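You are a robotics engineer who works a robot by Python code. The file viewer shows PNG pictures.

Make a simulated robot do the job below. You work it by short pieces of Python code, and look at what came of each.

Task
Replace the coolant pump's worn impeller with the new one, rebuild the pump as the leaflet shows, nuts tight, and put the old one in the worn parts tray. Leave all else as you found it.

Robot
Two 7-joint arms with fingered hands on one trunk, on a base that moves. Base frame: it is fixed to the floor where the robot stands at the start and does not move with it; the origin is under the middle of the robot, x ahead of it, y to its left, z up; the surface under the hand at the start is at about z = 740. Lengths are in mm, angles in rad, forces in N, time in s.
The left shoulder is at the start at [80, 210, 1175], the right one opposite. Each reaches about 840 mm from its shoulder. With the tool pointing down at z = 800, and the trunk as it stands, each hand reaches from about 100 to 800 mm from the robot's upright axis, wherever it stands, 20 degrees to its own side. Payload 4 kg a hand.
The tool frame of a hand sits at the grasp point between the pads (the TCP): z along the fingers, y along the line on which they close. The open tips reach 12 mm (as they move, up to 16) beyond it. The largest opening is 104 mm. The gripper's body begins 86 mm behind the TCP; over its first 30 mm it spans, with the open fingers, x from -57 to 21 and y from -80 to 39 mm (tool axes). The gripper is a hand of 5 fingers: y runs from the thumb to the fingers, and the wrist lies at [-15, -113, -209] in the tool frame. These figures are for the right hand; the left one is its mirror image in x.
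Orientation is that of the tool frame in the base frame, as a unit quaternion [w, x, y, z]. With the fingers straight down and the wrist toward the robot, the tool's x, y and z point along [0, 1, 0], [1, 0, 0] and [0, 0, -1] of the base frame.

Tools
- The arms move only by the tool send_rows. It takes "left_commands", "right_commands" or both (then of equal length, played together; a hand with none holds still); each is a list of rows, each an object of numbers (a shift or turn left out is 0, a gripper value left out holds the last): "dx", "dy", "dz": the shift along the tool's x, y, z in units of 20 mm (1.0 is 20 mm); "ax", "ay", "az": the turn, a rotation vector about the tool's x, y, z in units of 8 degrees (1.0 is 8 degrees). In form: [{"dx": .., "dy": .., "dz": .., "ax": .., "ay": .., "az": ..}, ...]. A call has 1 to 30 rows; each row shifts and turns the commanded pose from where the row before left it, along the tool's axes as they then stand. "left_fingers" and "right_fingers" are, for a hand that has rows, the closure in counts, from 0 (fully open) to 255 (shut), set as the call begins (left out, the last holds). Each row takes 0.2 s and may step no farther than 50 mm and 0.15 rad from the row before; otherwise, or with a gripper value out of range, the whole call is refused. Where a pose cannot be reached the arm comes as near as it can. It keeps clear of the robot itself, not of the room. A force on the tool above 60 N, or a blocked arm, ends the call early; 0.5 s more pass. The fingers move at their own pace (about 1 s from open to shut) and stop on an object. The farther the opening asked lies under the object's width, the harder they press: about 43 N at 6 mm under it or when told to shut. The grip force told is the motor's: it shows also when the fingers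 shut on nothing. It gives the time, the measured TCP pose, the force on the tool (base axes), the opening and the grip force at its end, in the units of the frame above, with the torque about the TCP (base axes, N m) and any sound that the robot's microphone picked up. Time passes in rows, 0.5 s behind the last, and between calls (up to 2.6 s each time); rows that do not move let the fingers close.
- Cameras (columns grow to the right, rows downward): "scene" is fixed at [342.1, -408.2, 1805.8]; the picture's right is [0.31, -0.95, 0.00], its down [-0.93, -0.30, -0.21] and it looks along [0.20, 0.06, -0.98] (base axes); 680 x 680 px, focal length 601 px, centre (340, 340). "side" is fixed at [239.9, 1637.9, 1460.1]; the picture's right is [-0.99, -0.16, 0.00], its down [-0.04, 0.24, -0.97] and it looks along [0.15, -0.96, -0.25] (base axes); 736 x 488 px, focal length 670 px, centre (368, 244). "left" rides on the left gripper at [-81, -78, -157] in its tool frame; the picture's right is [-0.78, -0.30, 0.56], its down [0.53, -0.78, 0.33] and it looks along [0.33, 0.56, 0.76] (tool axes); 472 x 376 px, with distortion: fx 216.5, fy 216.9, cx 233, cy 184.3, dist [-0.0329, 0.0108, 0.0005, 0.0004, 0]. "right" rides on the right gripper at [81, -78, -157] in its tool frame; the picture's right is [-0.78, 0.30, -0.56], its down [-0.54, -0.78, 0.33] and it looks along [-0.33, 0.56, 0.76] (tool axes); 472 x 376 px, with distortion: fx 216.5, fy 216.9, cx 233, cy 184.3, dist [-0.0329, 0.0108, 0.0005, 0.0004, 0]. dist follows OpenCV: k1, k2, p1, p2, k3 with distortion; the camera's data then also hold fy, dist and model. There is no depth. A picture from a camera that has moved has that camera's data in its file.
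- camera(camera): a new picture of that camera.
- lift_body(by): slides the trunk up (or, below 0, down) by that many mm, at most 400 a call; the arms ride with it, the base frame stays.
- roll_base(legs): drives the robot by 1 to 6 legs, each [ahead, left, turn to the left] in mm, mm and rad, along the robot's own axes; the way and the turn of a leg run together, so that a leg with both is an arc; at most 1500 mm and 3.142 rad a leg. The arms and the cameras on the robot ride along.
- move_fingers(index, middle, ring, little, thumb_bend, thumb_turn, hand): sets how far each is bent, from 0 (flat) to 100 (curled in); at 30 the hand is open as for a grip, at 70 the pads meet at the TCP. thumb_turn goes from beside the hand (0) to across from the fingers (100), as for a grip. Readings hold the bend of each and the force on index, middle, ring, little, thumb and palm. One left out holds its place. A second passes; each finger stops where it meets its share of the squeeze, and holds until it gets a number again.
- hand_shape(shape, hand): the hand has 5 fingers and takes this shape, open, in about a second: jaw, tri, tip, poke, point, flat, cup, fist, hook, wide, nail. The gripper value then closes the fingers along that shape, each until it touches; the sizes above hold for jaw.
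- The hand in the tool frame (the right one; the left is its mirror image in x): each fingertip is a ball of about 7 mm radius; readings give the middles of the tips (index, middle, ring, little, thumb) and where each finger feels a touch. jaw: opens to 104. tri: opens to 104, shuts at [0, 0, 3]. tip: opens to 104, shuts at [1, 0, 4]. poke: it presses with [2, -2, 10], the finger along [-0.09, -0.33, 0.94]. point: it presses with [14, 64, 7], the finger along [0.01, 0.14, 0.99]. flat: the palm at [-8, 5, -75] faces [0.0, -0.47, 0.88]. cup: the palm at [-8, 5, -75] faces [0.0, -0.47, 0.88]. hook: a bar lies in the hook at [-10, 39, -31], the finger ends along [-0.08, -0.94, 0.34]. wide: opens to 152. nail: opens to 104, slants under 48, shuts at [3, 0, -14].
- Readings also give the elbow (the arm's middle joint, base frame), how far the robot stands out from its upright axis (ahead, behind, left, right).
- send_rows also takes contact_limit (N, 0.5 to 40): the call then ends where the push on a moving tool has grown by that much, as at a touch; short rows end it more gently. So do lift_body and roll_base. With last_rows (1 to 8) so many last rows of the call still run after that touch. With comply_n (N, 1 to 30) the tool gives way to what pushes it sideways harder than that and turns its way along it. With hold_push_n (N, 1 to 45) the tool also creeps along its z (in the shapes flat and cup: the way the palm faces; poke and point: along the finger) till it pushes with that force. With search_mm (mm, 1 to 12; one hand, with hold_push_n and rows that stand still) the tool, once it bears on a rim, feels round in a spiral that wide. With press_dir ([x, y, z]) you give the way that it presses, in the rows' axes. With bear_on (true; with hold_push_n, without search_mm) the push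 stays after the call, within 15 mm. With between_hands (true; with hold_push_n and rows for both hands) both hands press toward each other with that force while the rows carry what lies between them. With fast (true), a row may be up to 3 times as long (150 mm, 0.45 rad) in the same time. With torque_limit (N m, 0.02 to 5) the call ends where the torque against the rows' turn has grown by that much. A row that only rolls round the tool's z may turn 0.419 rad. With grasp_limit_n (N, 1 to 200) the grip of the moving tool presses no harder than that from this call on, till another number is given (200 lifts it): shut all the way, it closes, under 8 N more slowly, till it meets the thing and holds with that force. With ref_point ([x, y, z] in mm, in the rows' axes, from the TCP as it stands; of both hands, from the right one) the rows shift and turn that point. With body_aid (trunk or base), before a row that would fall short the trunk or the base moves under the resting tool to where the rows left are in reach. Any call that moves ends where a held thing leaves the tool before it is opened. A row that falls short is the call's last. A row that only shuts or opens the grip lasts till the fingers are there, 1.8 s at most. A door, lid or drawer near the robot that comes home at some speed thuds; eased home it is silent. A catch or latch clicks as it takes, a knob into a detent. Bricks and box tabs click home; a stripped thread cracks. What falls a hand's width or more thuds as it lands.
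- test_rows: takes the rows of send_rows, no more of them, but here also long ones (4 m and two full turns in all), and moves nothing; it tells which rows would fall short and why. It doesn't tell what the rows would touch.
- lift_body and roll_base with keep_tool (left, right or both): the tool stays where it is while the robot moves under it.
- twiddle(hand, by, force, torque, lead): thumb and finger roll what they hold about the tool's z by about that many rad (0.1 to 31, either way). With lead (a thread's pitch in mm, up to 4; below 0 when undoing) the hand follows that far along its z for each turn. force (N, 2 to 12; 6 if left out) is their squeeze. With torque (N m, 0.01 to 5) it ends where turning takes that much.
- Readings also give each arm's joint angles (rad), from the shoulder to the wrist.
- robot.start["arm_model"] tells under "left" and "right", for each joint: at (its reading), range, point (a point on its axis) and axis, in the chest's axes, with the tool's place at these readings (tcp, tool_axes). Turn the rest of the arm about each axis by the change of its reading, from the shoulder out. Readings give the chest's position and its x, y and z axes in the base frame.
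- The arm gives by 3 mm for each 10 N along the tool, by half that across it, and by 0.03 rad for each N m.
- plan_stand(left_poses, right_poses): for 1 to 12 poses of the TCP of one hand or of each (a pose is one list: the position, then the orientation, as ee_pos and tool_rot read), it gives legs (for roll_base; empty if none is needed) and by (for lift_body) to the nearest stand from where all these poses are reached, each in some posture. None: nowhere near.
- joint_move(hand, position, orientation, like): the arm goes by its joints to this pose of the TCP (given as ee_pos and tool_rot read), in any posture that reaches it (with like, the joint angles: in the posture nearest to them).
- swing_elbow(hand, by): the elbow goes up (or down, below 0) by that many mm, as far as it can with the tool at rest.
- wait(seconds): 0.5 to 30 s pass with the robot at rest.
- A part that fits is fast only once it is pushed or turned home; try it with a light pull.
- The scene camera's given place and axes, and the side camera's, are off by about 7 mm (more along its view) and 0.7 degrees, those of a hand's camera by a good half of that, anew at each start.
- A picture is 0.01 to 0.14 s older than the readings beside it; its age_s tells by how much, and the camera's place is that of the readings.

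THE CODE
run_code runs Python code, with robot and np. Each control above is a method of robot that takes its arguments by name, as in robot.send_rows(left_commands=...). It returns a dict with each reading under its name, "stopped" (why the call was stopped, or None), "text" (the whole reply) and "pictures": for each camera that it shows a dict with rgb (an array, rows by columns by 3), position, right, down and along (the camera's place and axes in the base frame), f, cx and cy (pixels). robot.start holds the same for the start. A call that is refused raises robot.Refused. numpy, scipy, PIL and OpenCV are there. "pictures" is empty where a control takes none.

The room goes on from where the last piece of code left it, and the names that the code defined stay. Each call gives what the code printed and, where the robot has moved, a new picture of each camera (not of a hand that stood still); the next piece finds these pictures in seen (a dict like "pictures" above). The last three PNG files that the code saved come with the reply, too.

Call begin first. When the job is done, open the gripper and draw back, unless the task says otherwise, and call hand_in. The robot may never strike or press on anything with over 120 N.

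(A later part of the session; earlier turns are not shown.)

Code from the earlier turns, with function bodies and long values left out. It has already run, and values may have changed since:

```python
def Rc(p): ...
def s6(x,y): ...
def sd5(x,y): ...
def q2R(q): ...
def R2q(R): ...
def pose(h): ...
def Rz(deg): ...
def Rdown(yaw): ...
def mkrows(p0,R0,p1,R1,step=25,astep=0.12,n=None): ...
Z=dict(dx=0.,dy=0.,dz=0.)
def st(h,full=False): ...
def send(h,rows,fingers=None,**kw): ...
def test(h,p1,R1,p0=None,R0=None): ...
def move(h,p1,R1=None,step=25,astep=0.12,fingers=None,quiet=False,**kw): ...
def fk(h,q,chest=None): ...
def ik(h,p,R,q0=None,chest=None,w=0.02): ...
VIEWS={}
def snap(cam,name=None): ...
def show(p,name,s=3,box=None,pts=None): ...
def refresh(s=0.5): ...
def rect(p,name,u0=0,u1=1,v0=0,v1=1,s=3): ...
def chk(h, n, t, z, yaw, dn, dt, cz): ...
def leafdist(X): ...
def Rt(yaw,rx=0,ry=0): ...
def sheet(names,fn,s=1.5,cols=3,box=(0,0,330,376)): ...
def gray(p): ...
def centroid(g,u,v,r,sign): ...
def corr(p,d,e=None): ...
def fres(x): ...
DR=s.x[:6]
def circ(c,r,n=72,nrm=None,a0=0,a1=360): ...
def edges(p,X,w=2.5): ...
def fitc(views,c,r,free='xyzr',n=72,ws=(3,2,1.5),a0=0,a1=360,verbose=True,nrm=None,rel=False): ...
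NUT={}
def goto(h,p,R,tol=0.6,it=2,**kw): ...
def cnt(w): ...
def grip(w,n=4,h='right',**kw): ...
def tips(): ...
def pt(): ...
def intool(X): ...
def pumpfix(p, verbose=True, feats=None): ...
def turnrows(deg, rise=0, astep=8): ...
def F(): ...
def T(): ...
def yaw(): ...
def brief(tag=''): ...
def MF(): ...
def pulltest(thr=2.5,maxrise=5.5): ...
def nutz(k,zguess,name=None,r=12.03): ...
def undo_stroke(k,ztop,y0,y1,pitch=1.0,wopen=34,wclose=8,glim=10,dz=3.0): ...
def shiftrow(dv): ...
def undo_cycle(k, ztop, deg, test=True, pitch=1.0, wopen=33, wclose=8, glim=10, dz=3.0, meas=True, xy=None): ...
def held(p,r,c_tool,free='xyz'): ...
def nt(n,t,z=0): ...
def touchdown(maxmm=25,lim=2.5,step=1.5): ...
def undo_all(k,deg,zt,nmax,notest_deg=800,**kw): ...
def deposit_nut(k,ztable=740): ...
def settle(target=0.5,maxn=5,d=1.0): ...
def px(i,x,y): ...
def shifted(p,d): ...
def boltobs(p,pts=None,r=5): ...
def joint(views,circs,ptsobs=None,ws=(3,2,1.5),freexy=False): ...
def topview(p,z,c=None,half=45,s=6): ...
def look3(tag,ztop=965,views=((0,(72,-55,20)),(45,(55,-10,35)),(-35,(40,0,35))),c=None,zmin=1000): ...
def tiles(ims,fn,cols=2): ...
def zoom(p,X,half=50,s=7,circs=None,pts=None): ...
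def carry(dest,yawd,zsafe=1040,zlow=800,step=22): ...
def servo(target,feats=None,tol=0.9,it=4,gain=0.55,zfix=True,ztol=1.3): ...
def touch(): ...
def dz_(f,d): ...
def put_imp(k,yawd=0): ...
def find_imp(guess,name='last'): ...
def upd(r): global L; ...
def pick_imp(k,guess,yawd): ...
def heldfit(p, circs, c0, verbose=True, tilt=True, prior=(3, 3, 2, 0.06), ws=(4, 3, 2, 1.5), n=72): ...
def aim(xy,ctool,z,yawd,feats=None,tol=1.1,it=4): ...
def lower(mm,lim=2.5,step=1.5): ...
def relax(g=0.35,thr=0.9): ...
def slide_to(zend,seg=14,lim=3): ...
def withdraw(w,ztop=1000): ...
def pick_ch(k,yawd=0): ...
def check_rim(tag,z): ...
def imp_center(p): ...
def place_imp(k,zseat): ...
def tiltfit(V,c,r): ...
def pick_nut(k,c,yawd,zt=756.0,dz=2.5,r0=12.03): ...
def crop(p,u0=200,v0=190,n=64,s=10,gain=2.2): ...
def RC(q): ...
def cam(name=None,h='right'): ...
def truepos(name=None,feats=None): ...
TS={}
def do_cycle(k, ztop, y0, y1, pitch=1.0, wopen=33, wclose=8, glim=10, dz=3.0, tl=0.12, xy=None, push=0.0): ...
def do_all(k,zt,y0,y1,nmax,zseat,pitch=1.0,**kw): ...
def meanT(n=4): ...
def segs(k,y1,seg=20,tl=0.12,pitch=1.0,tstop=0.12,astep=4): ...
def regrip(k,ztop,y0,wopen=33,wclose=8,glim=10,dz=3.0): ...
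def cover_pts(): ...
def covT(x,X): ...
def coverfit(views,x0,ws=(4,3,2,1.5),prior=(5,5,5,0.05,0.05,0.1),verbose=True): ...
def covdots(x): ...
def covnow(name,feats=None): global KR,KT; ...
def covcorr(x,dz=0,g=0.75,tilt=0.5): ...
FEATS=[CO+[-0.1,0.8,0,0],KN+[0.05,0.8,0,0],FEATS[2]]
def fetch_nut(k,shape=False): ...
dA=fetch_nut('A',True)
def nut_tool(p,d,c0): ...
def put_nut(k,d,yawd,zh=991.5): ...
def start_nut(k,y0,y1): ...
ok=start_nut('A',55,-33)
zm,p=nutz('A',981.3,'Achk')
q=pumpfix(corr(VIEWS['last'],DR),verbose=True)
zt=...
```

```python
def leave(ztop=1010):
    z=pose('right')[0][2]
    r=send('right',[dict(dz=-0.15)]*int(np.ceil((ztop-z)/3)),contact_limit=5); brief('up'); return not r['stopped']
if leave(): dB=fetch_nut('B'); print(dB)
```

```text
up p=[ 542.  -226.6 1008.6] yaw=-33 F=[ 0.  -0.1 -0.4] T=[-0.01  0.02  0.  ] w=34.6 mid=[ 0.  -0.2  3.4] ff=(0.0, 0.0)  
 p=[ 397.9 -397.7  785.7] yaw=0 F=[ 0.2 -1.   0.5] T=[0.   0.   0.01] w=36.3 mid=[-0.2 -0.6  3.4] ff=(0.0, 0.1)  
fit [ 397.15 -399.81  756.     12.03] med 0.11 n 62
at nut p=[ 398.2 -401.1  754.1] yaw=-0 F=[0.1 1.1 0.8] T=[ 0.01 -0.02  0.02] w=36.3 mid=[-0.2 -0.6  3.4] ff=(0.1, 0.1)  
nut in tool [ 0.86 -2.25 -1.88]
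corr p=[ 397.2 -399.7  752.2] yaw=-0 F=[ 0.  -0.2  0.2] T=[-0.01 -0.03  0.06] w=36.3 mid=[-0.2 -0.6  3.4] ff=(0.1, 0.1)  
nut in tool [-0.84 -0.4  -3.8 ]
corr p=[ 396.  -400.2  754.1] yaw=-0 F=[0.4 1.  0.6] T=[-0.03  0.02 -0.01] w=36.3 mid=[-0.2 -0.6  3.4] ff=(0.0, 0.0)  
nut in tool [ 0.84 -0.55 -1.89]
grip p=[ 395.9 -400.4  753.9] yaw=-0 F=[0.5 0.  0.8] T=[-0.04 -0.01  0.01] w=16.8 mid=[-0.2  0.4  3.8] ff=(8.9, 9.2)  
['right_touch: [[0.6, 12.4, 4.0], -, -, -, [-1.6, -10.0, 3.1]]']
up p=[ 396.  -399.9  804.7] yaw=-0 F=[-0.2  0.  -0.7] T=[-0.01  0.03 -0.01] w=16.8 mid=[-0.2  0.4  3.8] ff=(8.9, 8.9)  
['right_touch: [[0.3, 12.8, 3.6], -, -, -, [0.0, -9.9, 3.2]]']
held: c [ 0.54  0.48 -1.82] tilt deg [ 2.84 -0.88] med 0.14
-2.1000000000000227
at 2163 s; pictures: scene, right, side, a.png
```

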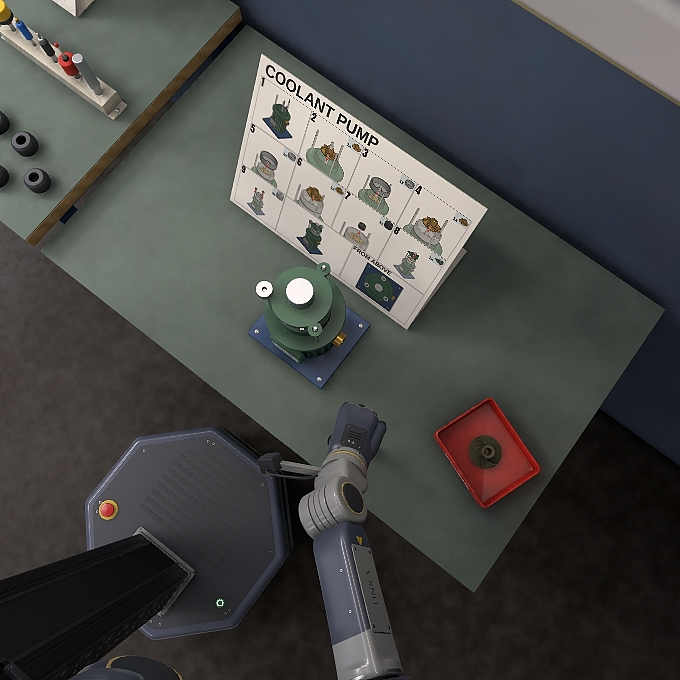

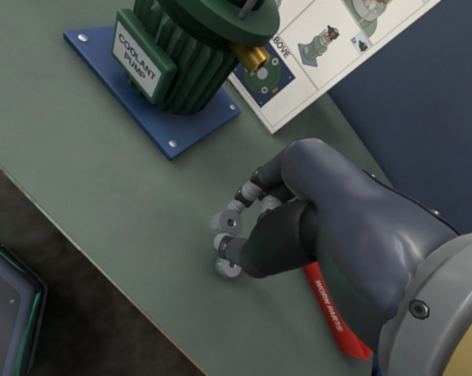

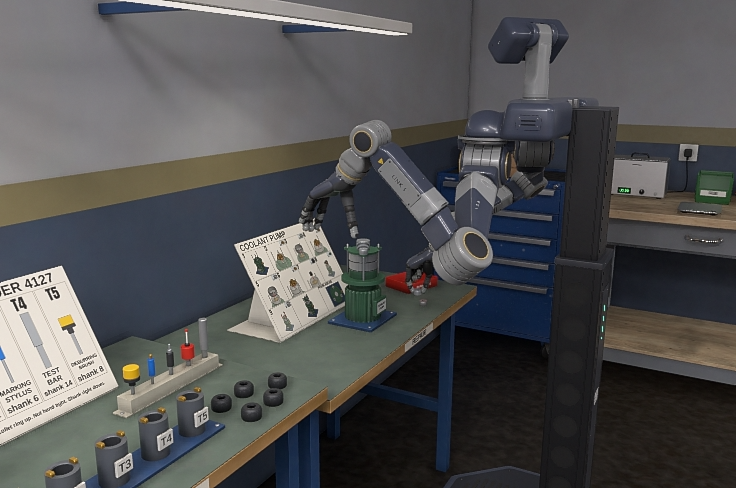

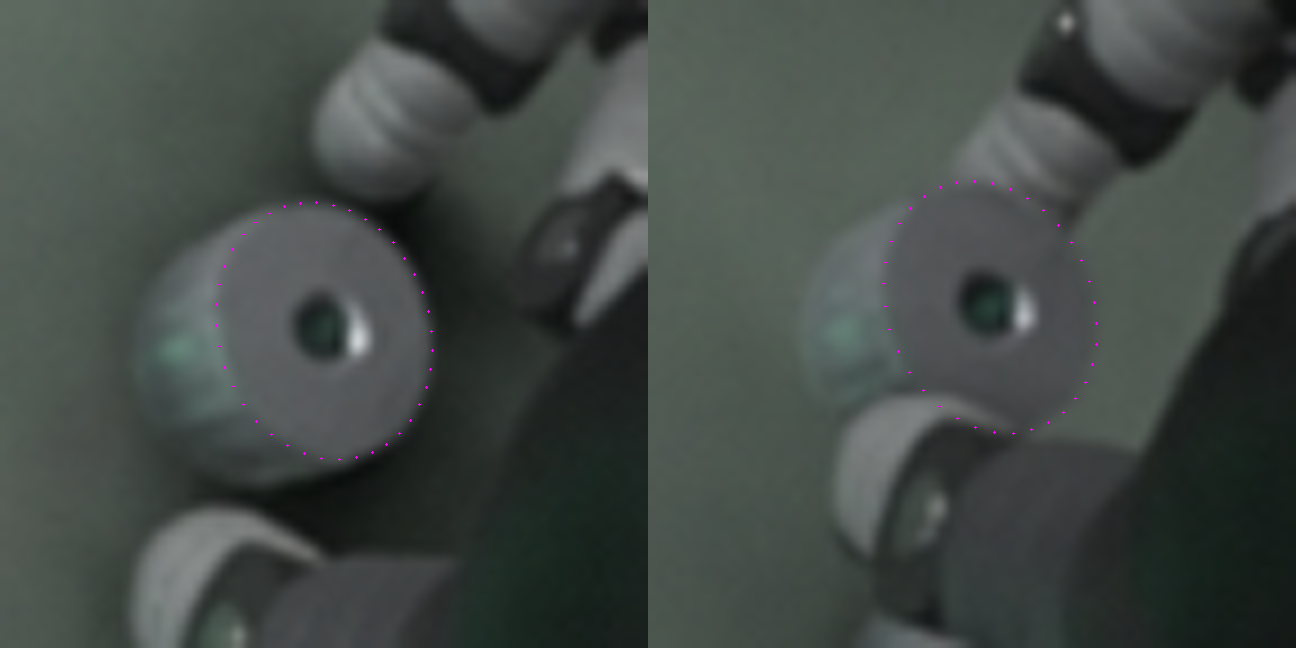

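```python
w=put_nut('B',dB,92,zh=992.5)
```

```text
in tool [ 0.68  0.35 -2.1 ]
 p=[ 602.7 -297.7  992.2] yaw=92 F=[ 0.   0.4 -1.1] T=[0.02 0.01 0.  ] w=16.7 mid=[-0.2  0.4  3.8] ff=(8.8, 8.7)  
  nut [ 601.96 -296.7   994.43] err [ 0.77 -0.07] c [0.44 0.31] d [ 2.04 -1.16  0.17]
  nut [ 602.06 -296.72  994.46] err [ 0.67 -0.05] c [0.51 0.25] d [ 2.09 -1.19  0.2 ]
lower TOUCH p=[ 604.2 -296.9  979.2] yaw=92 F=[ 1.1 -0.5 -0.6] T=[-0.01 -0.01 -0.01] w=16.6 mid=[-0.2  0.4  3.8] ff=(8.9, 8.7)  
['right_touch: [[-0.2, 12.4, 3.6], -, -, -, [-0.2, -10.9, 3.8]]']
nut now [ 603.   -296.5   982.45] c [ 0.25  0.5  -2.1 ] ax [ 0.04 -0.04  1.  ]
at 2179 s; pictures: scene, right, side, a.png
```

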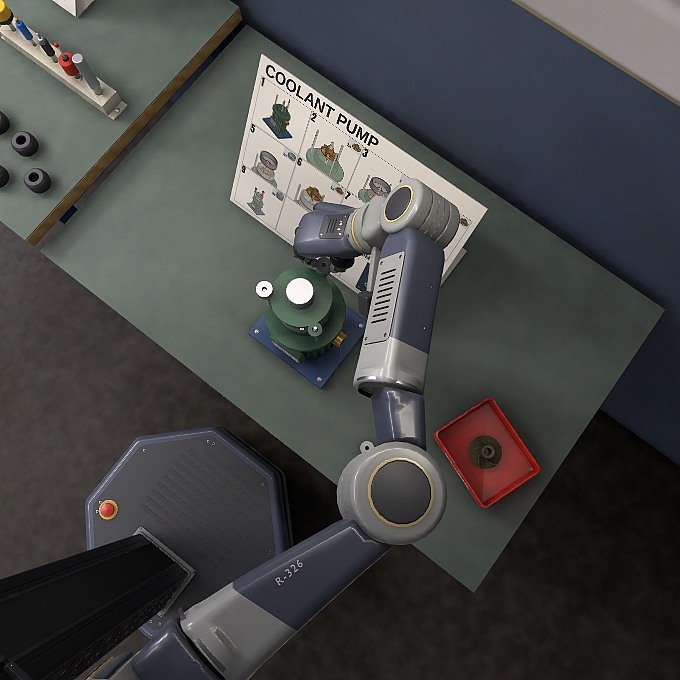

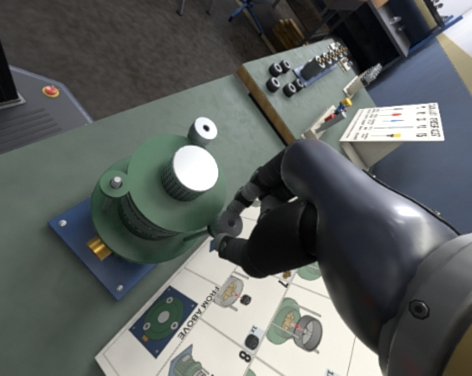

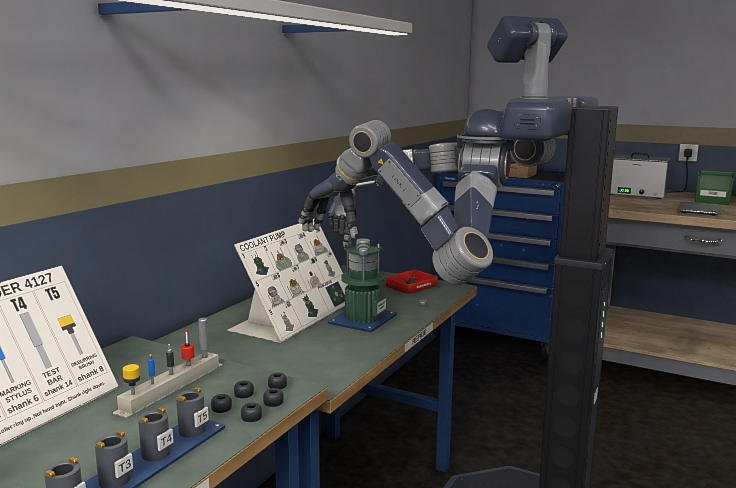

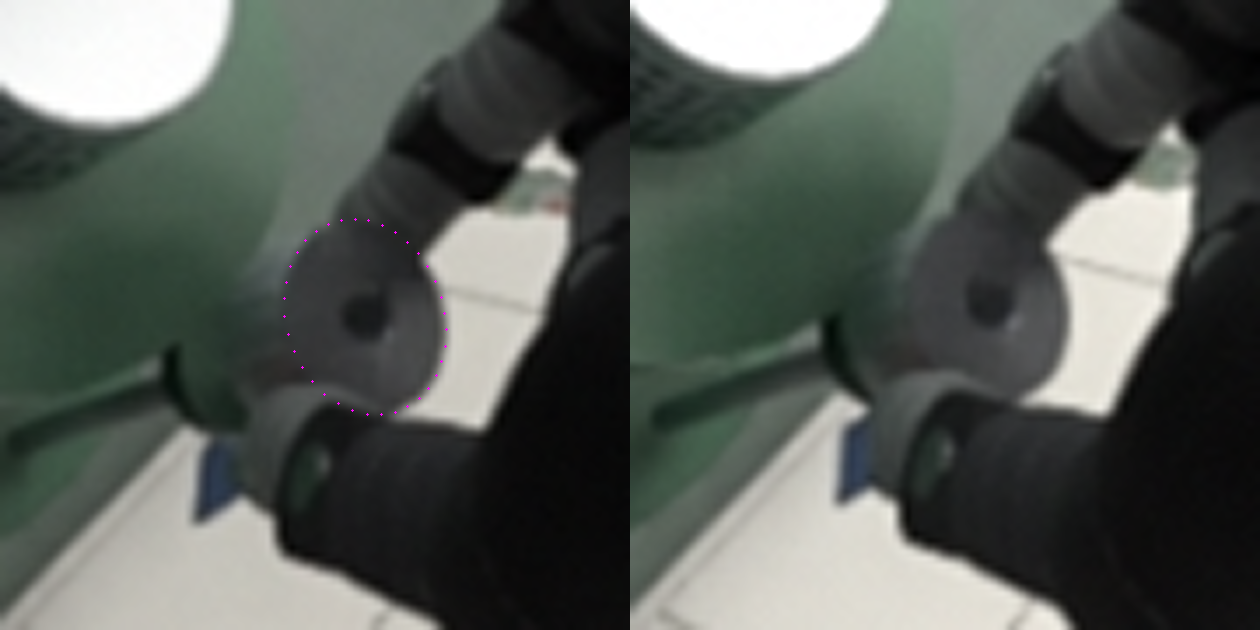

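```python
ok=start_nut('B',92,22); print(ok)
if ok: s_,zt=do_all('B',982.5,94,22,8,978.5)
```

```text
settled p=[ 604.1 -298.   979.6] yaw=92 F=[1.9 1.2 3.8] T=[ 0.02 -0.01 -0.01] w=16.4 mid=[-0.2  0.4  3.8] ff=(9.7, 9.0)  
cw p=[ 603.7 -298.   979.6] yaw=57 F=[2.1 0.3 1.8] T=[ 0.02 -0.03  0.02] w=16.8 mid=[-0.2  0.4  3.8] ff=(9.7, 9.0)  
cw p=[ 603.5 -296.1  979.1] yaw=22 F=[ 1.  -1.1  2.6] T=[ 0.02 -0.03  0.  ] w=17.1 mid=[-0.2  0.4  3.8] ff=(9.7, 8.7)  
pull free=False tot=3.8 p=[ 603.8 -297.9  980.9] yaw=22 F=[ 1.6  0.4 -5.3] T=[-0.01  0.02  0.  ] w=18.2 mid=[-0.4  0.6  3.7] ff=(8.9, 7.9)  
back p=[ 604.3 -296.3  979.8] yaw=22 F=[-1.8 -0.2 -0.5] T=[-0.02  0.03 -0.01] w=18.2 mid=[ 0.  -1.2  2.7] ff=(8.7, 9.5)  
True
B total=142 z=982.1 grip=[ 0.7 -0.4 -3.9] end=[-0.5 -0.  -3.3] yaw=94->22 F=[0.5 0.5 0.2] Tz=0.03 
B total=214 z=981.5 grip=[ 0.3  0.4 -3.9] end=[-1.3 -1.1 -3.4] yaw=94->22 F=[ 1.3  2.8 -2. ] Tz=0.02 
B total=285 z=981.4 grip=[ 1.8 -0.7 -3. ] end=[ 0.5 -0.5 -4.2] yaw=94->22 F=[1.6 0.9 1.9] Tz=0.04 
B total=357 z=981.4 grip=[-0.3  0.6 -2. ] end=[-0.3  0.2 -1.7] yaw=94->22 F=[ 1.3  1.2 -0.5] Tz=0.02 
B total=429 z=981.0 grip=[-0.5 -0.9 -3.5] end=[-0.   0.2 -2.7] yaw=94->22 F=[-0.6  1.4 -0.3] Tz=0.04 
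B total=500 z=980.9 grip=[ 0.8 -0.2 -3.5] end=[ 0.6 -0.3 -3.5] yaw=94->22 F=[0.7 2.7 0.2] Tz=0.0 
B total=572 z=980.8 grip=[ 0.5 -0.8 -3.1] end=[ 0.2 -0.5 -2.9] yaw=94->22 F=[0.1 3.4 0.1] Tz=0.02 
B total=644 z=980.5 grip=[ 1.4 -0.1 -2.7] end=[-0.   0.6 -0.6] yaw=94->22 F=[1.1 1.6 1.4] Tz=0.01 
on 980.5284726280794
at 2255 s; pictures: scene, right, side
```

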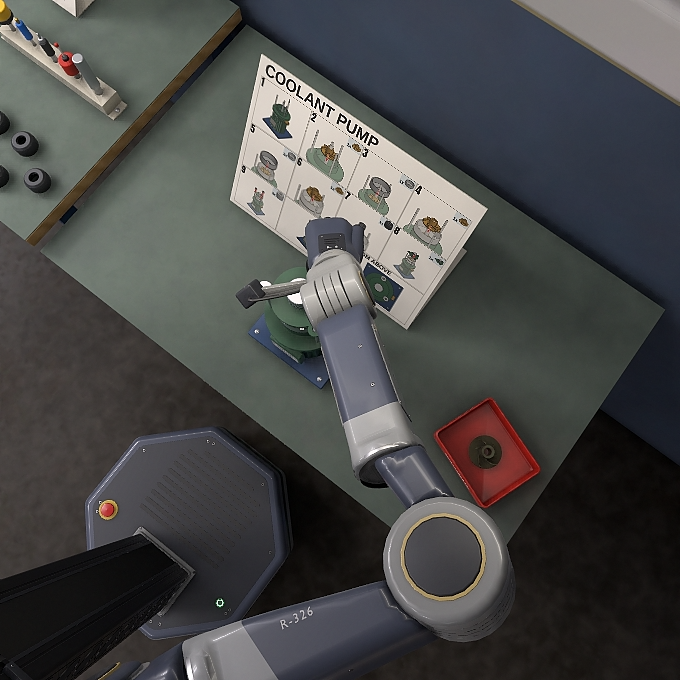

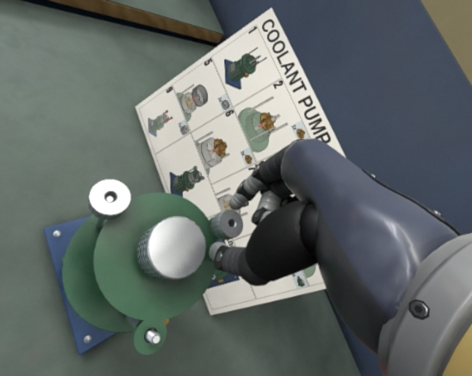

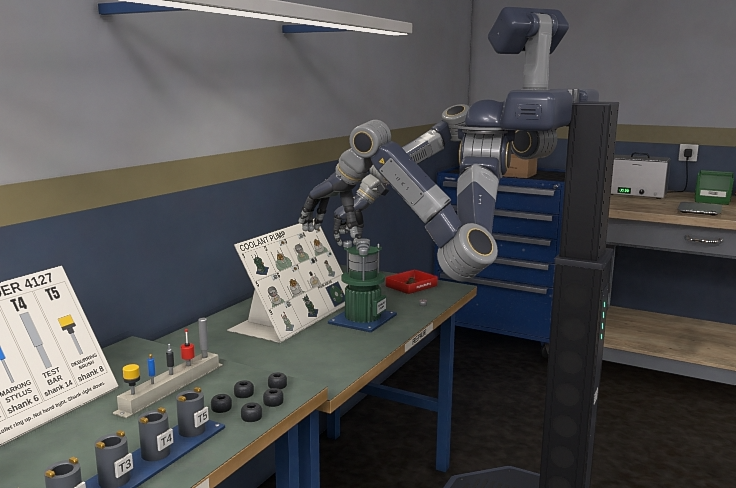

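```python
s_,zt=do_all('B',zt,94,22,9,978.7)
if s_=='on' and leave(): dC=fetch_nut('C'); print(dC)
```

```text
B total=716 z=980.5 grip=[ 0.5 -0.7 -2.6] end=[-0.3  1.1 -3. ] yaw=94->22 F=[-1.   1.2  0.2] Tz=0.03 
B total=788 z=980.2 grip=[-0.5  0.2 -3.2] end=[-1.   1.4 -2.6] yaw=94->22 F=[-0.2  2.3  0.4] Tz=0.01 
B total=859 z=980.0 grip=[ 0.2  0.8 -2.3] end=[ 1.1 -0.1 -3.2] yaw=94->22 F=[2.  1.6 0.6] Tz=0.02 
B total=931 z=979.7 grip=[ 1.   1.3 -2.5] end=[ 1.2  1.6 -2.5] yaw=94->22 F=[-0.6 -0.5 -0.1] Tz=0.04 
B total=1003 z=979.6 grip=[ 0.5  1.7 -4.7] end=[ 0.2  0.3 -3.7] yaw=94->22 F=[3.6 2.2 0.5] Tz=0.04 
B total=1074 z=979.7 grip=[ 1.8  1.1 -2.4] end=[ 0.3 -0.1 -2. ] yaw=94->22 F=[ 0.8  2.1 -0.2] Tz=0.01 
B total=1147 z=979.3 grip=[ 0.2  0.7 -2.8] end=[-0.4  0.8 -4. ] yaw=94->22 F=[1.5 2.9 0.2] Tz=0.01 
B total=1218 z=979.0 grip=[-0.5  0.2 -3. ] end=[-1.   0.1 -2.6] yaw=94->22 F=[ 1.2  0.9 -1.1] Tz=0.04 
B total=1290 z=978.8 grip=[ 0.8 -0.2 -3. ] end=[ 0.7  0.2 -2.4] yaw=94->22 F=[ 0.7  1.3 -0.3] Tz=0.03 
on 978.8446514625468
up p=[ 603.7 -296.5 1011.6] yaw=22 F=[-0.5 -0.6 -0.5] T=[-0.01 -0.03  0.  ] w=30.8 mid=[ 0.4 -0.1  4.1] ff=(0.1, 0.0)  
 p=[ 380.7 -443.4  785.3] yaw=0 F=[ 0.6  0.8 -0.3] T=[-0.01  0.04  0.01] w=32.8 mid=[-0.2 -0.6  3.5] ff=(0.0, 0.0)  
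fit [ 379.69 -441.07  756.     12.03] med 0.1 n 61
at nut p=[ 379.1 -441.1  755.2] yaw=0 F=[-0.5  0.9  0.3] T=[ 0.02  0.02 -0.04] w=32.8 mid=[-0.2 -0.6  3.5] ff=(0.2, 0.1)  
nut in tool [-2.93  1.12 -0.77]
corr p=[ 379.3 -443.1  753.4] yaw=0 F=[ 0.4 -0.8  0.4] T=[ 0.02 -0.03 -0.04] w=32.8 mid=[-0.2 -0.6  3.5] ff=(0.0, 0.0)  
nut in tool [-0.94  2.46 -2.57]
corr p=[ 381.4 -442.9  753.7] yaw=0 F=[ 0.1  0.8 -0.6] T=[ 0.    0.01 -0.02] w=32.8 mid=[-0.2 -0.6  3.5] ff=(0.0, 0.0)  
nut in tool [ 0.45 -0.62 -2.31]
grip p=[ 381.4 -442.9  753.5] yaw=0 F=[-0.2 -0.4  0.3] T=[ 0.   -0.04 -0.02] w=17.0 mid=[-0.2 -2.6  3.8] ff=(9.0, 8.9)  
['right_touch: [[-0.2, 9.6, 3.6], -, -, -, [0.4, -12.9, 2.8]]']
up p=[ 380.5 -442.8  805.1] yaw=0 F=[ 0.1  0.  -0.6] T=[ 0.   -0.01 -0.03] w=17.0 mid=[-0.2 -2.6  3.8] ff=(9.1, 8.9)  
['right_touch: [[-0.1, 8.8, 3.4], -, -, -, [-0.1, -13.3, 3.3]]']
held: c [ 0.1  -1.68 -2.63] tilt deg [-3.59  1.66] med 0.1
-2.5
at 2351 s; pictures: scene, right, side, a.png
```

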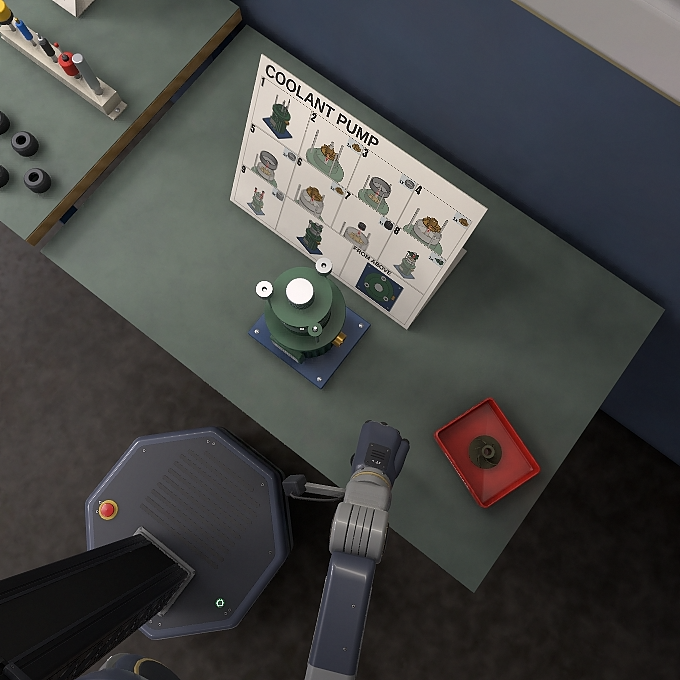

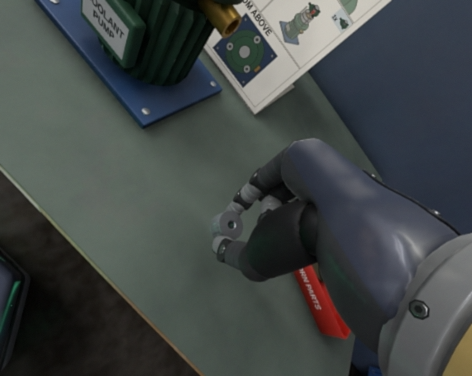

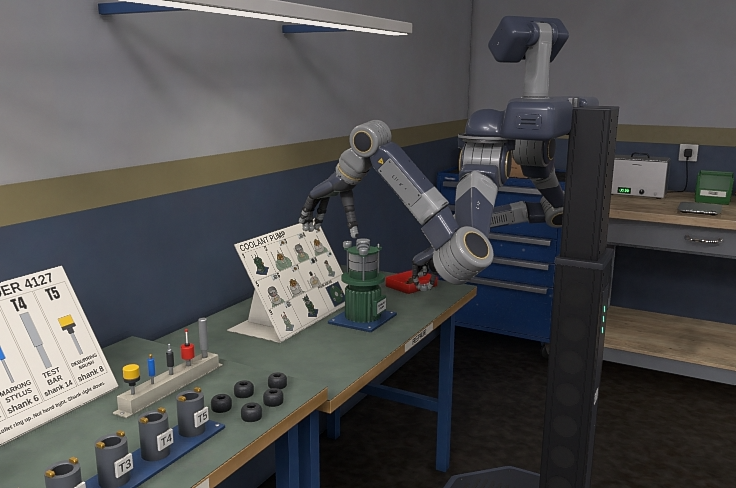

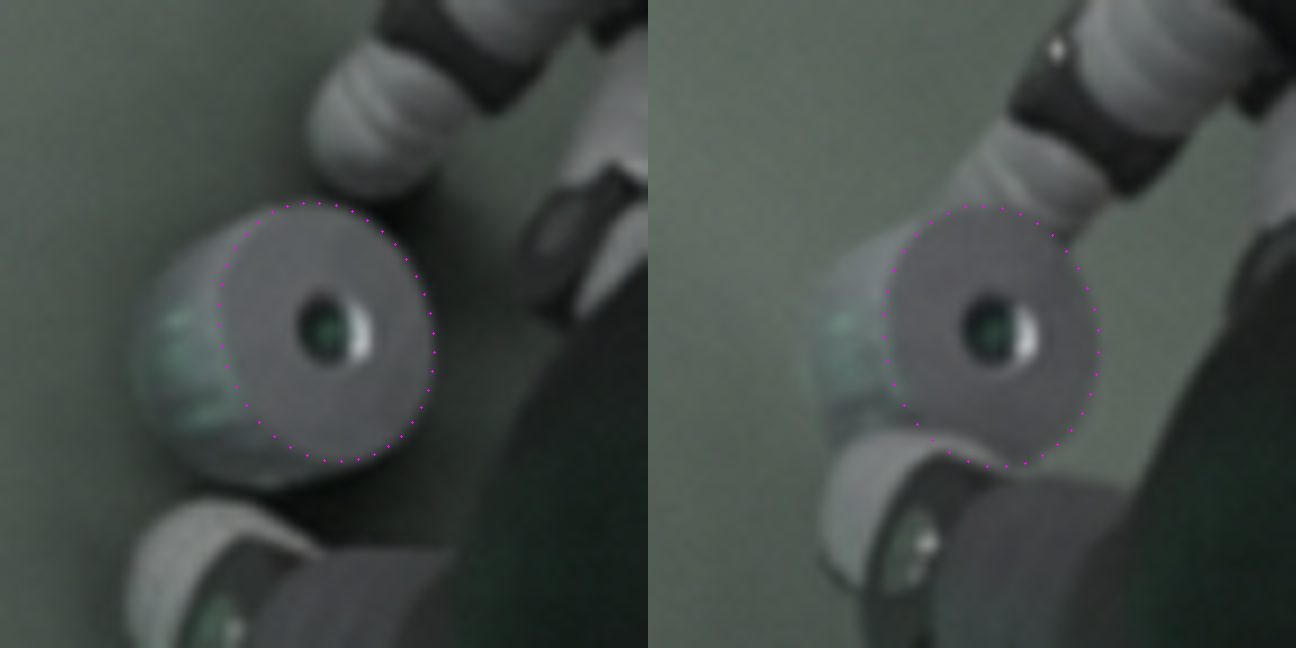

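```python
w=put_nut('C',dC,-7,zh=992)
```

```text
in tool [ 0.03 -1.62 -2.5 ]
 p=[ 512.2 -312.6  992.3] yaw=-7 F=[0.4 0.4 0. ] T=[ 0.02 -0.06 -0.02] w=16.2 mid=[ 0.2 -1.   3.4] ff=(8.9, 8.9)  
  nut [ 510.95 -313.12  994.71] err [ 0.27 -0.34] c [-0.29 -0.78] d [-0.64 -0.22 -0.07]
lower TOUCH p=[ 512.6 -314.4  977.4] yaw=-7 F=[-0.1 -1.9 -1.2] T=[ 0.   -0.01  0.01] w=16.2 mid=[ 0.3 -1.5  3.8] ff=(8.6, 9.0)  
['right_touch: [[-0.1, 9.9, 3.8], -, -, -, [-0.1, -11.9, 3.1]]']
nut now [ 511.33 -314.08  981.16] c [-0.49 -1.07 -2.5 ] ax [-0.    0.02  1.  ]
at 2365 s; pictures: scene, right, side, a.png
```

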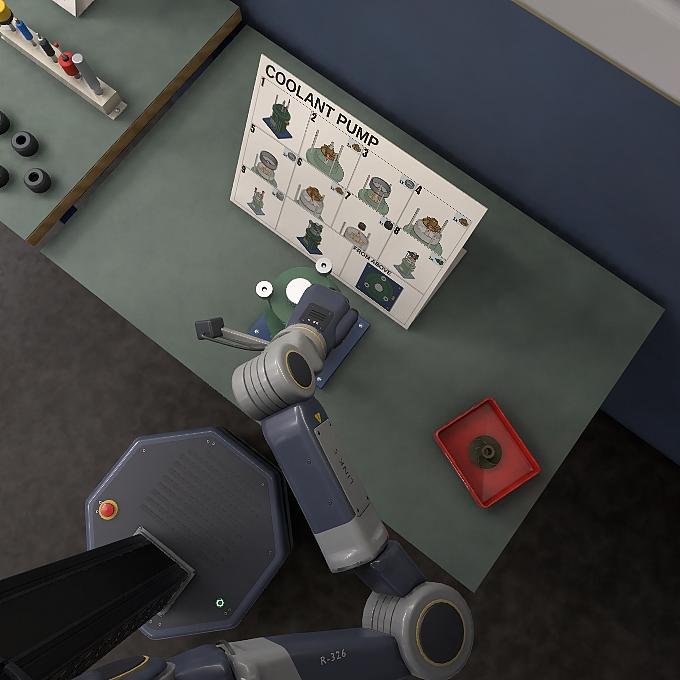

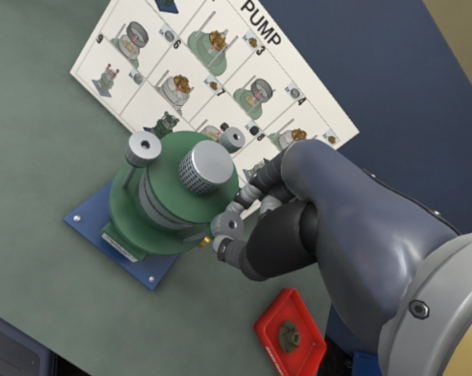

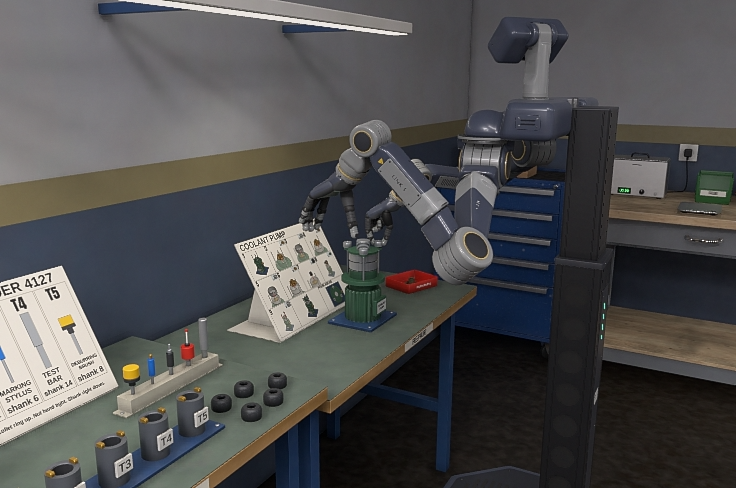

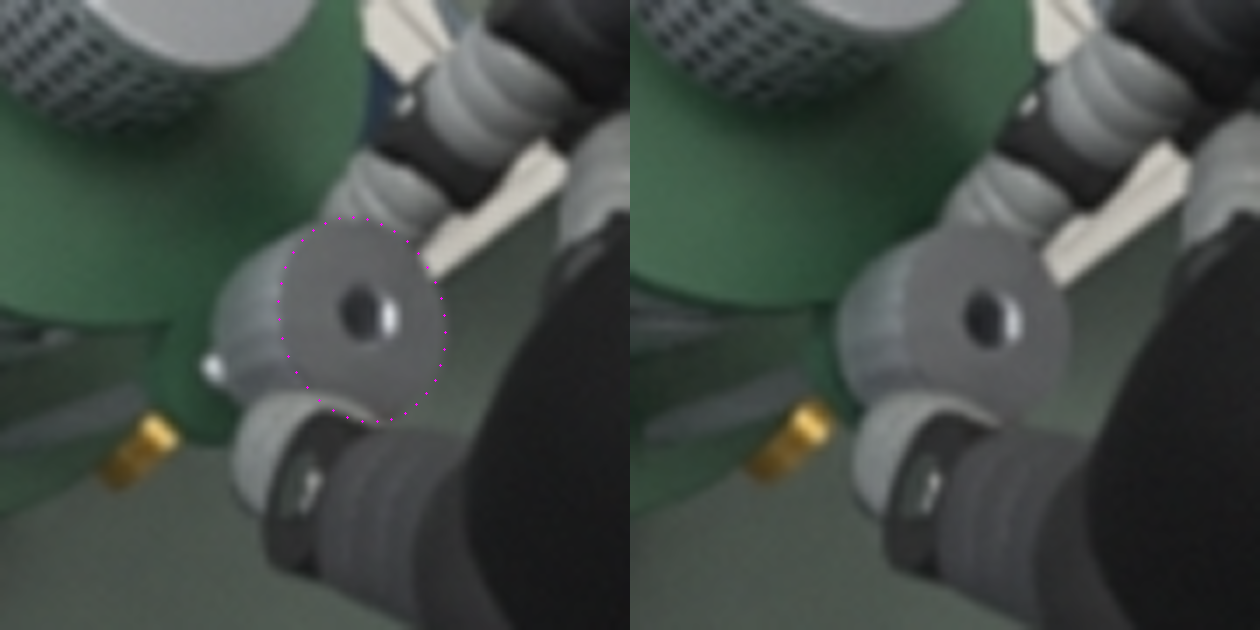

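```python
ok=start_nut('C',-7,-77); print(ok)
if ok: s_,zt=do_all('C',982.3,-5,-77,9,978.5)
```

```text
settled p=[ 512.3 -314.9  976.8] yaw=-7 F=[ 1.2 -0.3  3.2] T=[-0.02 -0.04  0.05] w=15.9 mid=[-0.2 -1.2  3.8] ff=(9.6, 8.6)  
cw p=[ 511.5 -315.1  978.7] yaw=-42 F=[-1.  -1.2 -0.6] T=[ 0.01 -0.01  0.03] w=16.0 mid=[-0.2 -1.2  3.8] ff=(9.0, 8.8)  
cw p=[ 511.  -314.8  978.2] yaw=-77 F=[-1.8 -1.8  1.6] T=[-0.03 -0.02  0.02] w=16.0 mid=[-0.2 -1.4  3.8] ff=(9.5, 8.5)  
pull free=False tot=3.8 p=[ 511.5 -314.4  979.3] yaw=-77 F=[-2.8 -2.8 -4.8] T=[-0.05 -0.02  0.04] w=15.8 mid=[-0.2 -1.4  3.8] ff=(8.9, 7.8)  
back p=[ 512.2 -314.9  977.7] yaw=-77 F=[-1.9 -1.3  1.3] T=[-0.01 -0.04  0.  ] w=15.8 mid=[-0.2 -1.4  3.8] ff=(9.4, 8.5)  
True
C total=142 z=982.1 grip=[ 0.1  1.  -4.1] end=[ 1.3 -1.1 -3.5] yaw=-5->-77 F=[-0.3 -0.4  0.2] Tz=0.06 
C total=214 z=981.6 grip=[-0.9 -0.3 -3.8] end=[-0.9 -0.3 -3.9] yaw=-5->-77 F=[ 2.5 -0.3  0.3] Tz=0.04 
C total=286 z=981.7 grip=[ 0.5  0.7 -2.8] end=[ 2.3  0.5 -3.4] yaw=-5->-77 F=[ 0.  -0.5  0.6] Tz=0.04 
C total=358 z=981.4 grip=[ 1.2  0.7 -2.8] end=[-0.9  1.2 -3.1] yaw=-5->-77 F=[ 0.6 -2.5  0.4] Tz=0.0 
C total=430 z=981.7 grip=[ 0.6  1.8 -3. ] end=[ 0.8  0.8 -3.9] yaw=-5->-77 F=[ 1.  -0.6 -0.1] Tz=0.03 
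C total=503 z=981.4 grip=[ 0.5  1.7 -2.5] end=[ 2.5  1.6 -4. ] yaw=-5->-77 F=[ 4.1 -1.3  0.5] Tz=0.05 
C total=575 z=981.1 grip=[ 2.2 -0.2 -4.1] end=[-0.   1.2 -2.9] yaw=-4->-77 F=[ 1.2  0.  -0.3] Tz=0.03 
C total=647 z=980.6 grip=[ 2.  -0.5 -3.5] end=[ 0.2 -0.9 -3.6] yaw=-5->-77 F=[-2.3 -1.  -0.1] Tz=0.04 
C total=720 z=980.4 grip=[ 1.2  0.2 -4.2] end=[ 1.4 -0.1 -4.1] yaw=-5->-77 F=[ 1.9 -1.9 -0.5] Tz=0.04 
on 980.5386619198237
at 2444 s; pictures: scene, right, side
```

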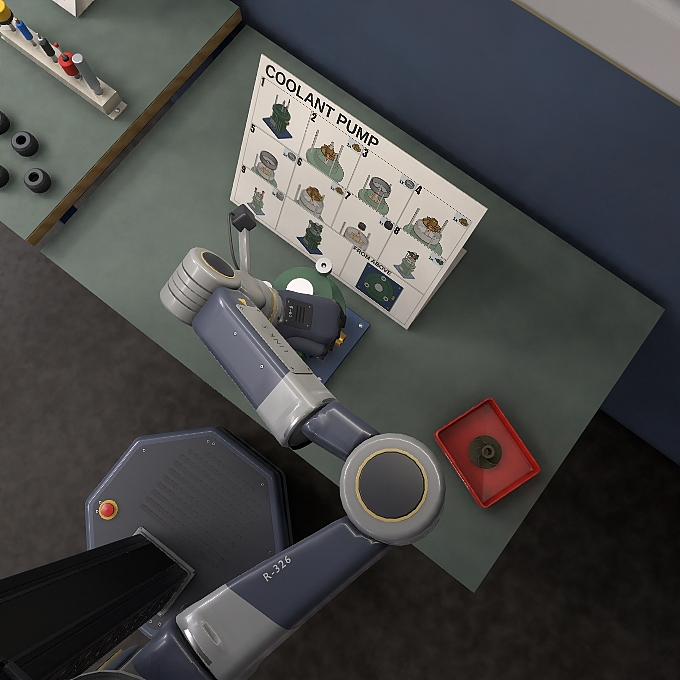

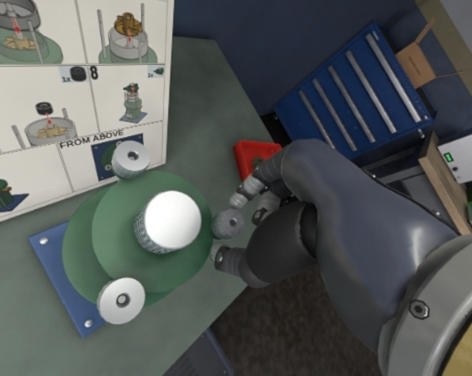

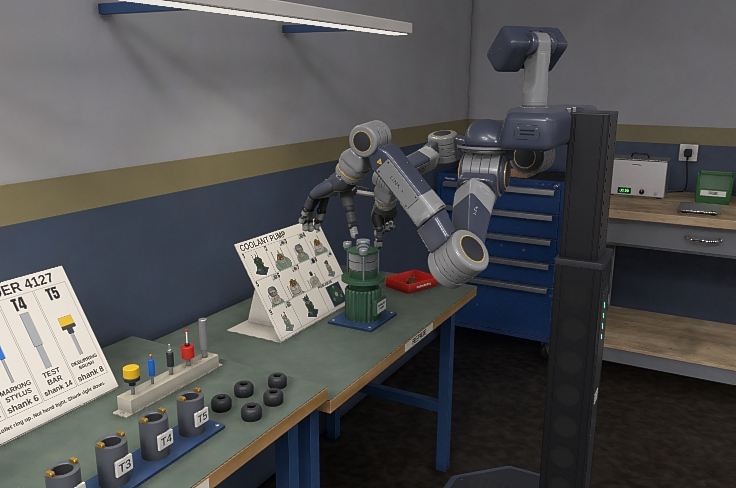

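```python
s_,zt=do_all('C',zt,-5,-77,9,978.5)
if s_=='on':
    for j in range(5):
        if not regrip('C',978.6,-5): break
        tight=segs('C',-77,seg=18,tstop=0.075)
        if tight: break
```

```text
C total=792 z=980.2 grip=[ 0.8 -0.  -3.8] end=[-1.7  1.5 -4.3] yaw=-5->-77 F=[ 3.2 -2.  -0.1] Tz=-0.02 
C total=864 z=980.3 grip=[ 2.1 -0.  -2.3] end=[ 0.4  0.3 -1.4] yaw=-5->-77 F=[-0.7 -1.2  0.2] Tz=0.02 
C total=936 z=979.7 grip=[ 1.  -0.9 -2. ] end=[-1.3 -1.5 -2.8] yaw=-5->-77 F=[ 2.8 -2.4  0.4] Tz=0.02 
C total=1009 z=979.7 grip=[ 0.6 -0.5 -3.3] end=[ 0.1 -0.2 -3.3] yaw=-5->-77 F=[ 0.  -2.9  0.4] Tz=0.01 
C total=1081 z=979.7 grip=[-0.   0.4 -3.6] end=[ 0.4  0.9 -3.4] yaw=-5->-77 F=[ 1.6 -1.8  1.1] Tz=0.04 
C total=1153 z=979.7 grip=[ 0.4  0.3 -3. ] end=[ 0.9  1.1 -4.5] yaw=-5->-77 F=[0.8 0.7 0.2] Tz=0.01 
C total=1225 z=979.3 grip=[-0.2  1.1 -3.3] end=[ 1.8  0.7 -3.3] yaw=-5->-77 F=[1.6 0.2 0. ] Tz=0.05 
C total=1296 z=979.4 grip=[ 0.1 -0.4 -4.2] end=[-0.4 -0.  -3.8] yaw=-6->-77 F=[-0.2 -1.3  0. ] Tz=0.05 
C total=1368 z=978.7 grip=[-0.6 -0.1 -4.2] end=[-1.1 -0.  -3.7] yaw=-5->-77 F=[0.2 2.2 1. ] Tz=0.03 
on 978.8728347563788
grip p=[ 510.6 -313.1  976. ] yaw=-5 F=[ 0.5 -1.1 -0.1] T=[-0.02  0.   -0.02] w=19.9 mid=[-0.4 -0.2  4.1] ff=(8.6, 8.1)  
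total=1386 yaw=-23.1 Tend=0.04 T=[-0.01  0.    0.01] F=[ 1.56 -0.17  1.07] w=19.4 tips=([0.0, 16.3, 4.4], [0.0, -16.7, 2.2])  
total=1404 yaw=-40.8 Tend=0.03 T=[-0.01 -0.01 -0.01] F=[-1.01 -0.46 -0.4 ] w=19.3 tips=([0.0, 16.3, 4.4], [0.0, -16.7, 2.2])  
total=1422 yaw=-59.0 Tend=0.03 T=[0.   0.02 0.03] F=[-0.29 -0.68  1.33] w=19.3 tips=([0.0, 16.3, 4.4], [0.0, -16.7, 2.2])  
total=1440 yaw=-76.9 Tend=0.01 T=[-0.02  0.01  0.01] F=[-1.14 -0.82  1.45] w=18.9 tips=([0.0, 16.3, 4.4], [0.2, -17.5, 3.1])  
grip p=[ 509.7 -314.5  975.2] yaw=-5 F=[1.6 0.  0.1] T=[-0.03 -0.05  0.  ] w=19.0 mid=[-0.2  0.1  2.6] ff=(9.1, 7.3)  
total=1458 yaw=-22.7 Tend=0.05 T=[-0.01  0.02  0.01] F=[ 1.46  0.24 -0.16] w=18.9 tips=([-0.5, 16.2, 4.1], [-0.3, -16.5, 3.0])  
total=1476 yaw=-41.0 Tend=0.02 T=[ 0.04 -0.01  0.04] F=[ 1.62 -0.44  1.5 ] w=18.9 tips=([-0.5, 16.2, 4.1], [-0.3, -16.5, 3.0])  
total=1494 yaw=-59.1 Tend=0.01 T=[0.   0.01 0.01] F=[-0.11 -0.11  0.15] w=19.1 tips=([-0.5, 16.2, 4.1], [-0.3, -16.5, 3.0])  
total=1512 yaw=-76.6 Tend=0.01 T=[-0.01  0.01  0.01] F=[-0.02  0.82  1.81] w=18.8 tips=([1.3, 16.1, 4.6], [0.2, -16.9, 2.9])  
grip p=[ 512.2 -314.2  974.2] yaw=-6 F=[ 1.3 -2.   0. ] T=[-0.01  0.    0.  ] w=18.2 mid=[ 0.5 -1.7  3.4] ff=(10.1, 8.2)  
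total=1529 yaw=-23.0 Tend=0.03 T=[ 0.   -0.01  0.06] F=[ 2.13 -1.33 -0.03] w=17.6 tips=([0.7, 15.4, 3.9], [0.6, -17.4, 2.3])  
total=1547 yaw=-41.2 Tend=0.04 T=[-0.01 -0.01  0.04] F=[ 2.15 -0.77  0.  ] w=17.8 tips=([0.7, 15.4, 3.9], [-0.1, -17.1, 2.8])  
total=1565 yaw=-59.4 Tend=0.05 T=[-0.03 -0.01  0.07] F=[ 2.2  -0.79  0.34] w=17.8 tips=([0.7, 15.4, 3.9], [-0.6, -16.6, 3.1])  
total=1583 yaw=-76.8 Tend=0.11 T=[ 0.   -0.04  0.1 ] F=[ 1.92 -0.95  0.57] w=16.7 tips=([0.7, 15.4, 3.9], [0.4, -17.7, 1.7])
at 2563 s; pictures: scene, right, side
```

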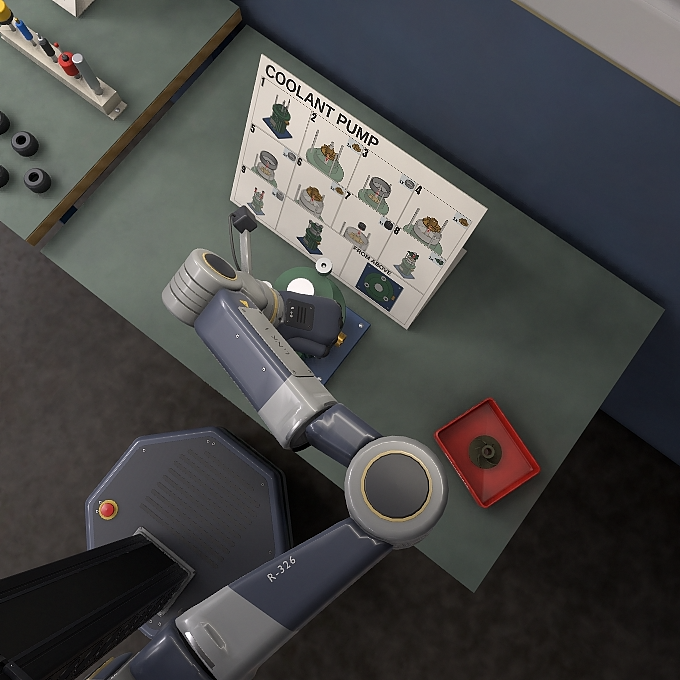

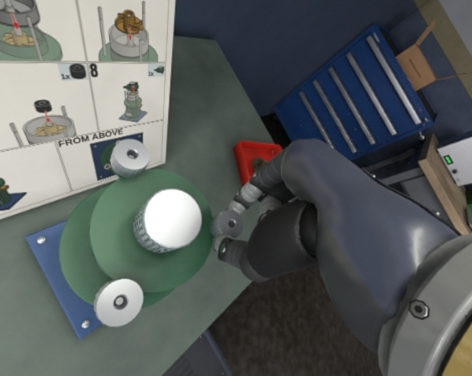

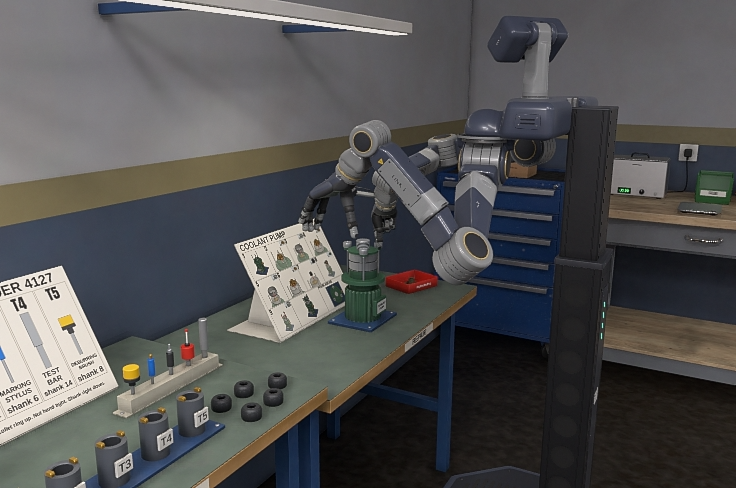

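```python
def to_nut(k,y0,zt=979.0):
    send('right',[Z]*4,fingers=cnt(34))
    if not leave(1012): return False
    move('right',np.r_[pose('right')[0][:2],1030],quiet=True)
    move('right',np.r_[NUT[k][:2],1030],Rdown(y0),quiet=True,step=15)
    r=move('right',np.r_[NUT[k][:2],996],Rdown(y0),quiet=True,step=6,contact_limit=3); refresh()
    if r['stopped']: return False
    e=np.r_[NUT[k][:2],996]-pose('right')[0]
    if np.linalg.norm(e[:2])>1.2: send('right',[shiftrow(e*0.6),Z,Z])
    t=lower(pose('right')[0][2]-(zt-3),lim=2.5,step=2)
    return not t
def snug(k,y0,y1,tstop,seg,n=6):
    for j in range(n):
        if not regrip(k,978.6,y0): return False
        if segs(k,y1,seg=seg,tstop=tstop): return True
    return False
if to_nut('A',55):
    s_,zt=do_all('A',979.0,55,-33,1,978.5)
    if s_=='on': print(snug('A',55,-33,0.085,22,4))
```

```text
up p=[ 512.9 -311.7 1013.9] yaw=-77 F=[0.5 0.6 0.1] T=[-0.01 -0.01  0.04] w=35.4 mid=[-0.8  0.1  3.2] ff=(0.0, 0.1)  
lower free p=[ 543.1 -227.4  976.1] yaw=55 F=[ 0.2 -0.3 -0.4] T=[0.   0.05 0.01] w=35.4 mid=[-0.8  0.1  3.2] ff=(0.0, 0.1)  
A total=1408 z=976.4 grip=[ 0.1 -0.4 -5.2] end=[-0.1 -0.6 -5.2] yaw=55->-33 F=[-2.4 -0.5 -0.6] Tz=0.07 
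on 978.7555555555556
grip p=[ 542.5 -226.2  974.3] yaw=55 F=[-0.7  0.5  0.6] T=[ 0.01  0.02 -0.01] w=19.5 mid=[-0.2  0.2  3.4] ff=(8.6, 7.9)  
total=1430 yaw=33.2 Tend=0.06 T=[-0.01 -0.03  0.02] F=[-2.45 -0.68  0.09] w=18.9 tips=([-0.3, 16.6, 4.0], [0.3, -16.7, 3.0])  
total=1452 yaw=11.0 Tend=0.06 T=[0.01 0.01 0.1 ] F=[-1.53 -0.46  0.02] w=19.2 tips=([0.7, 14.8, 3.8], [-1.1, -17.1, 3.1])  
True
at 2596 s; pictures: scene, right, side
```

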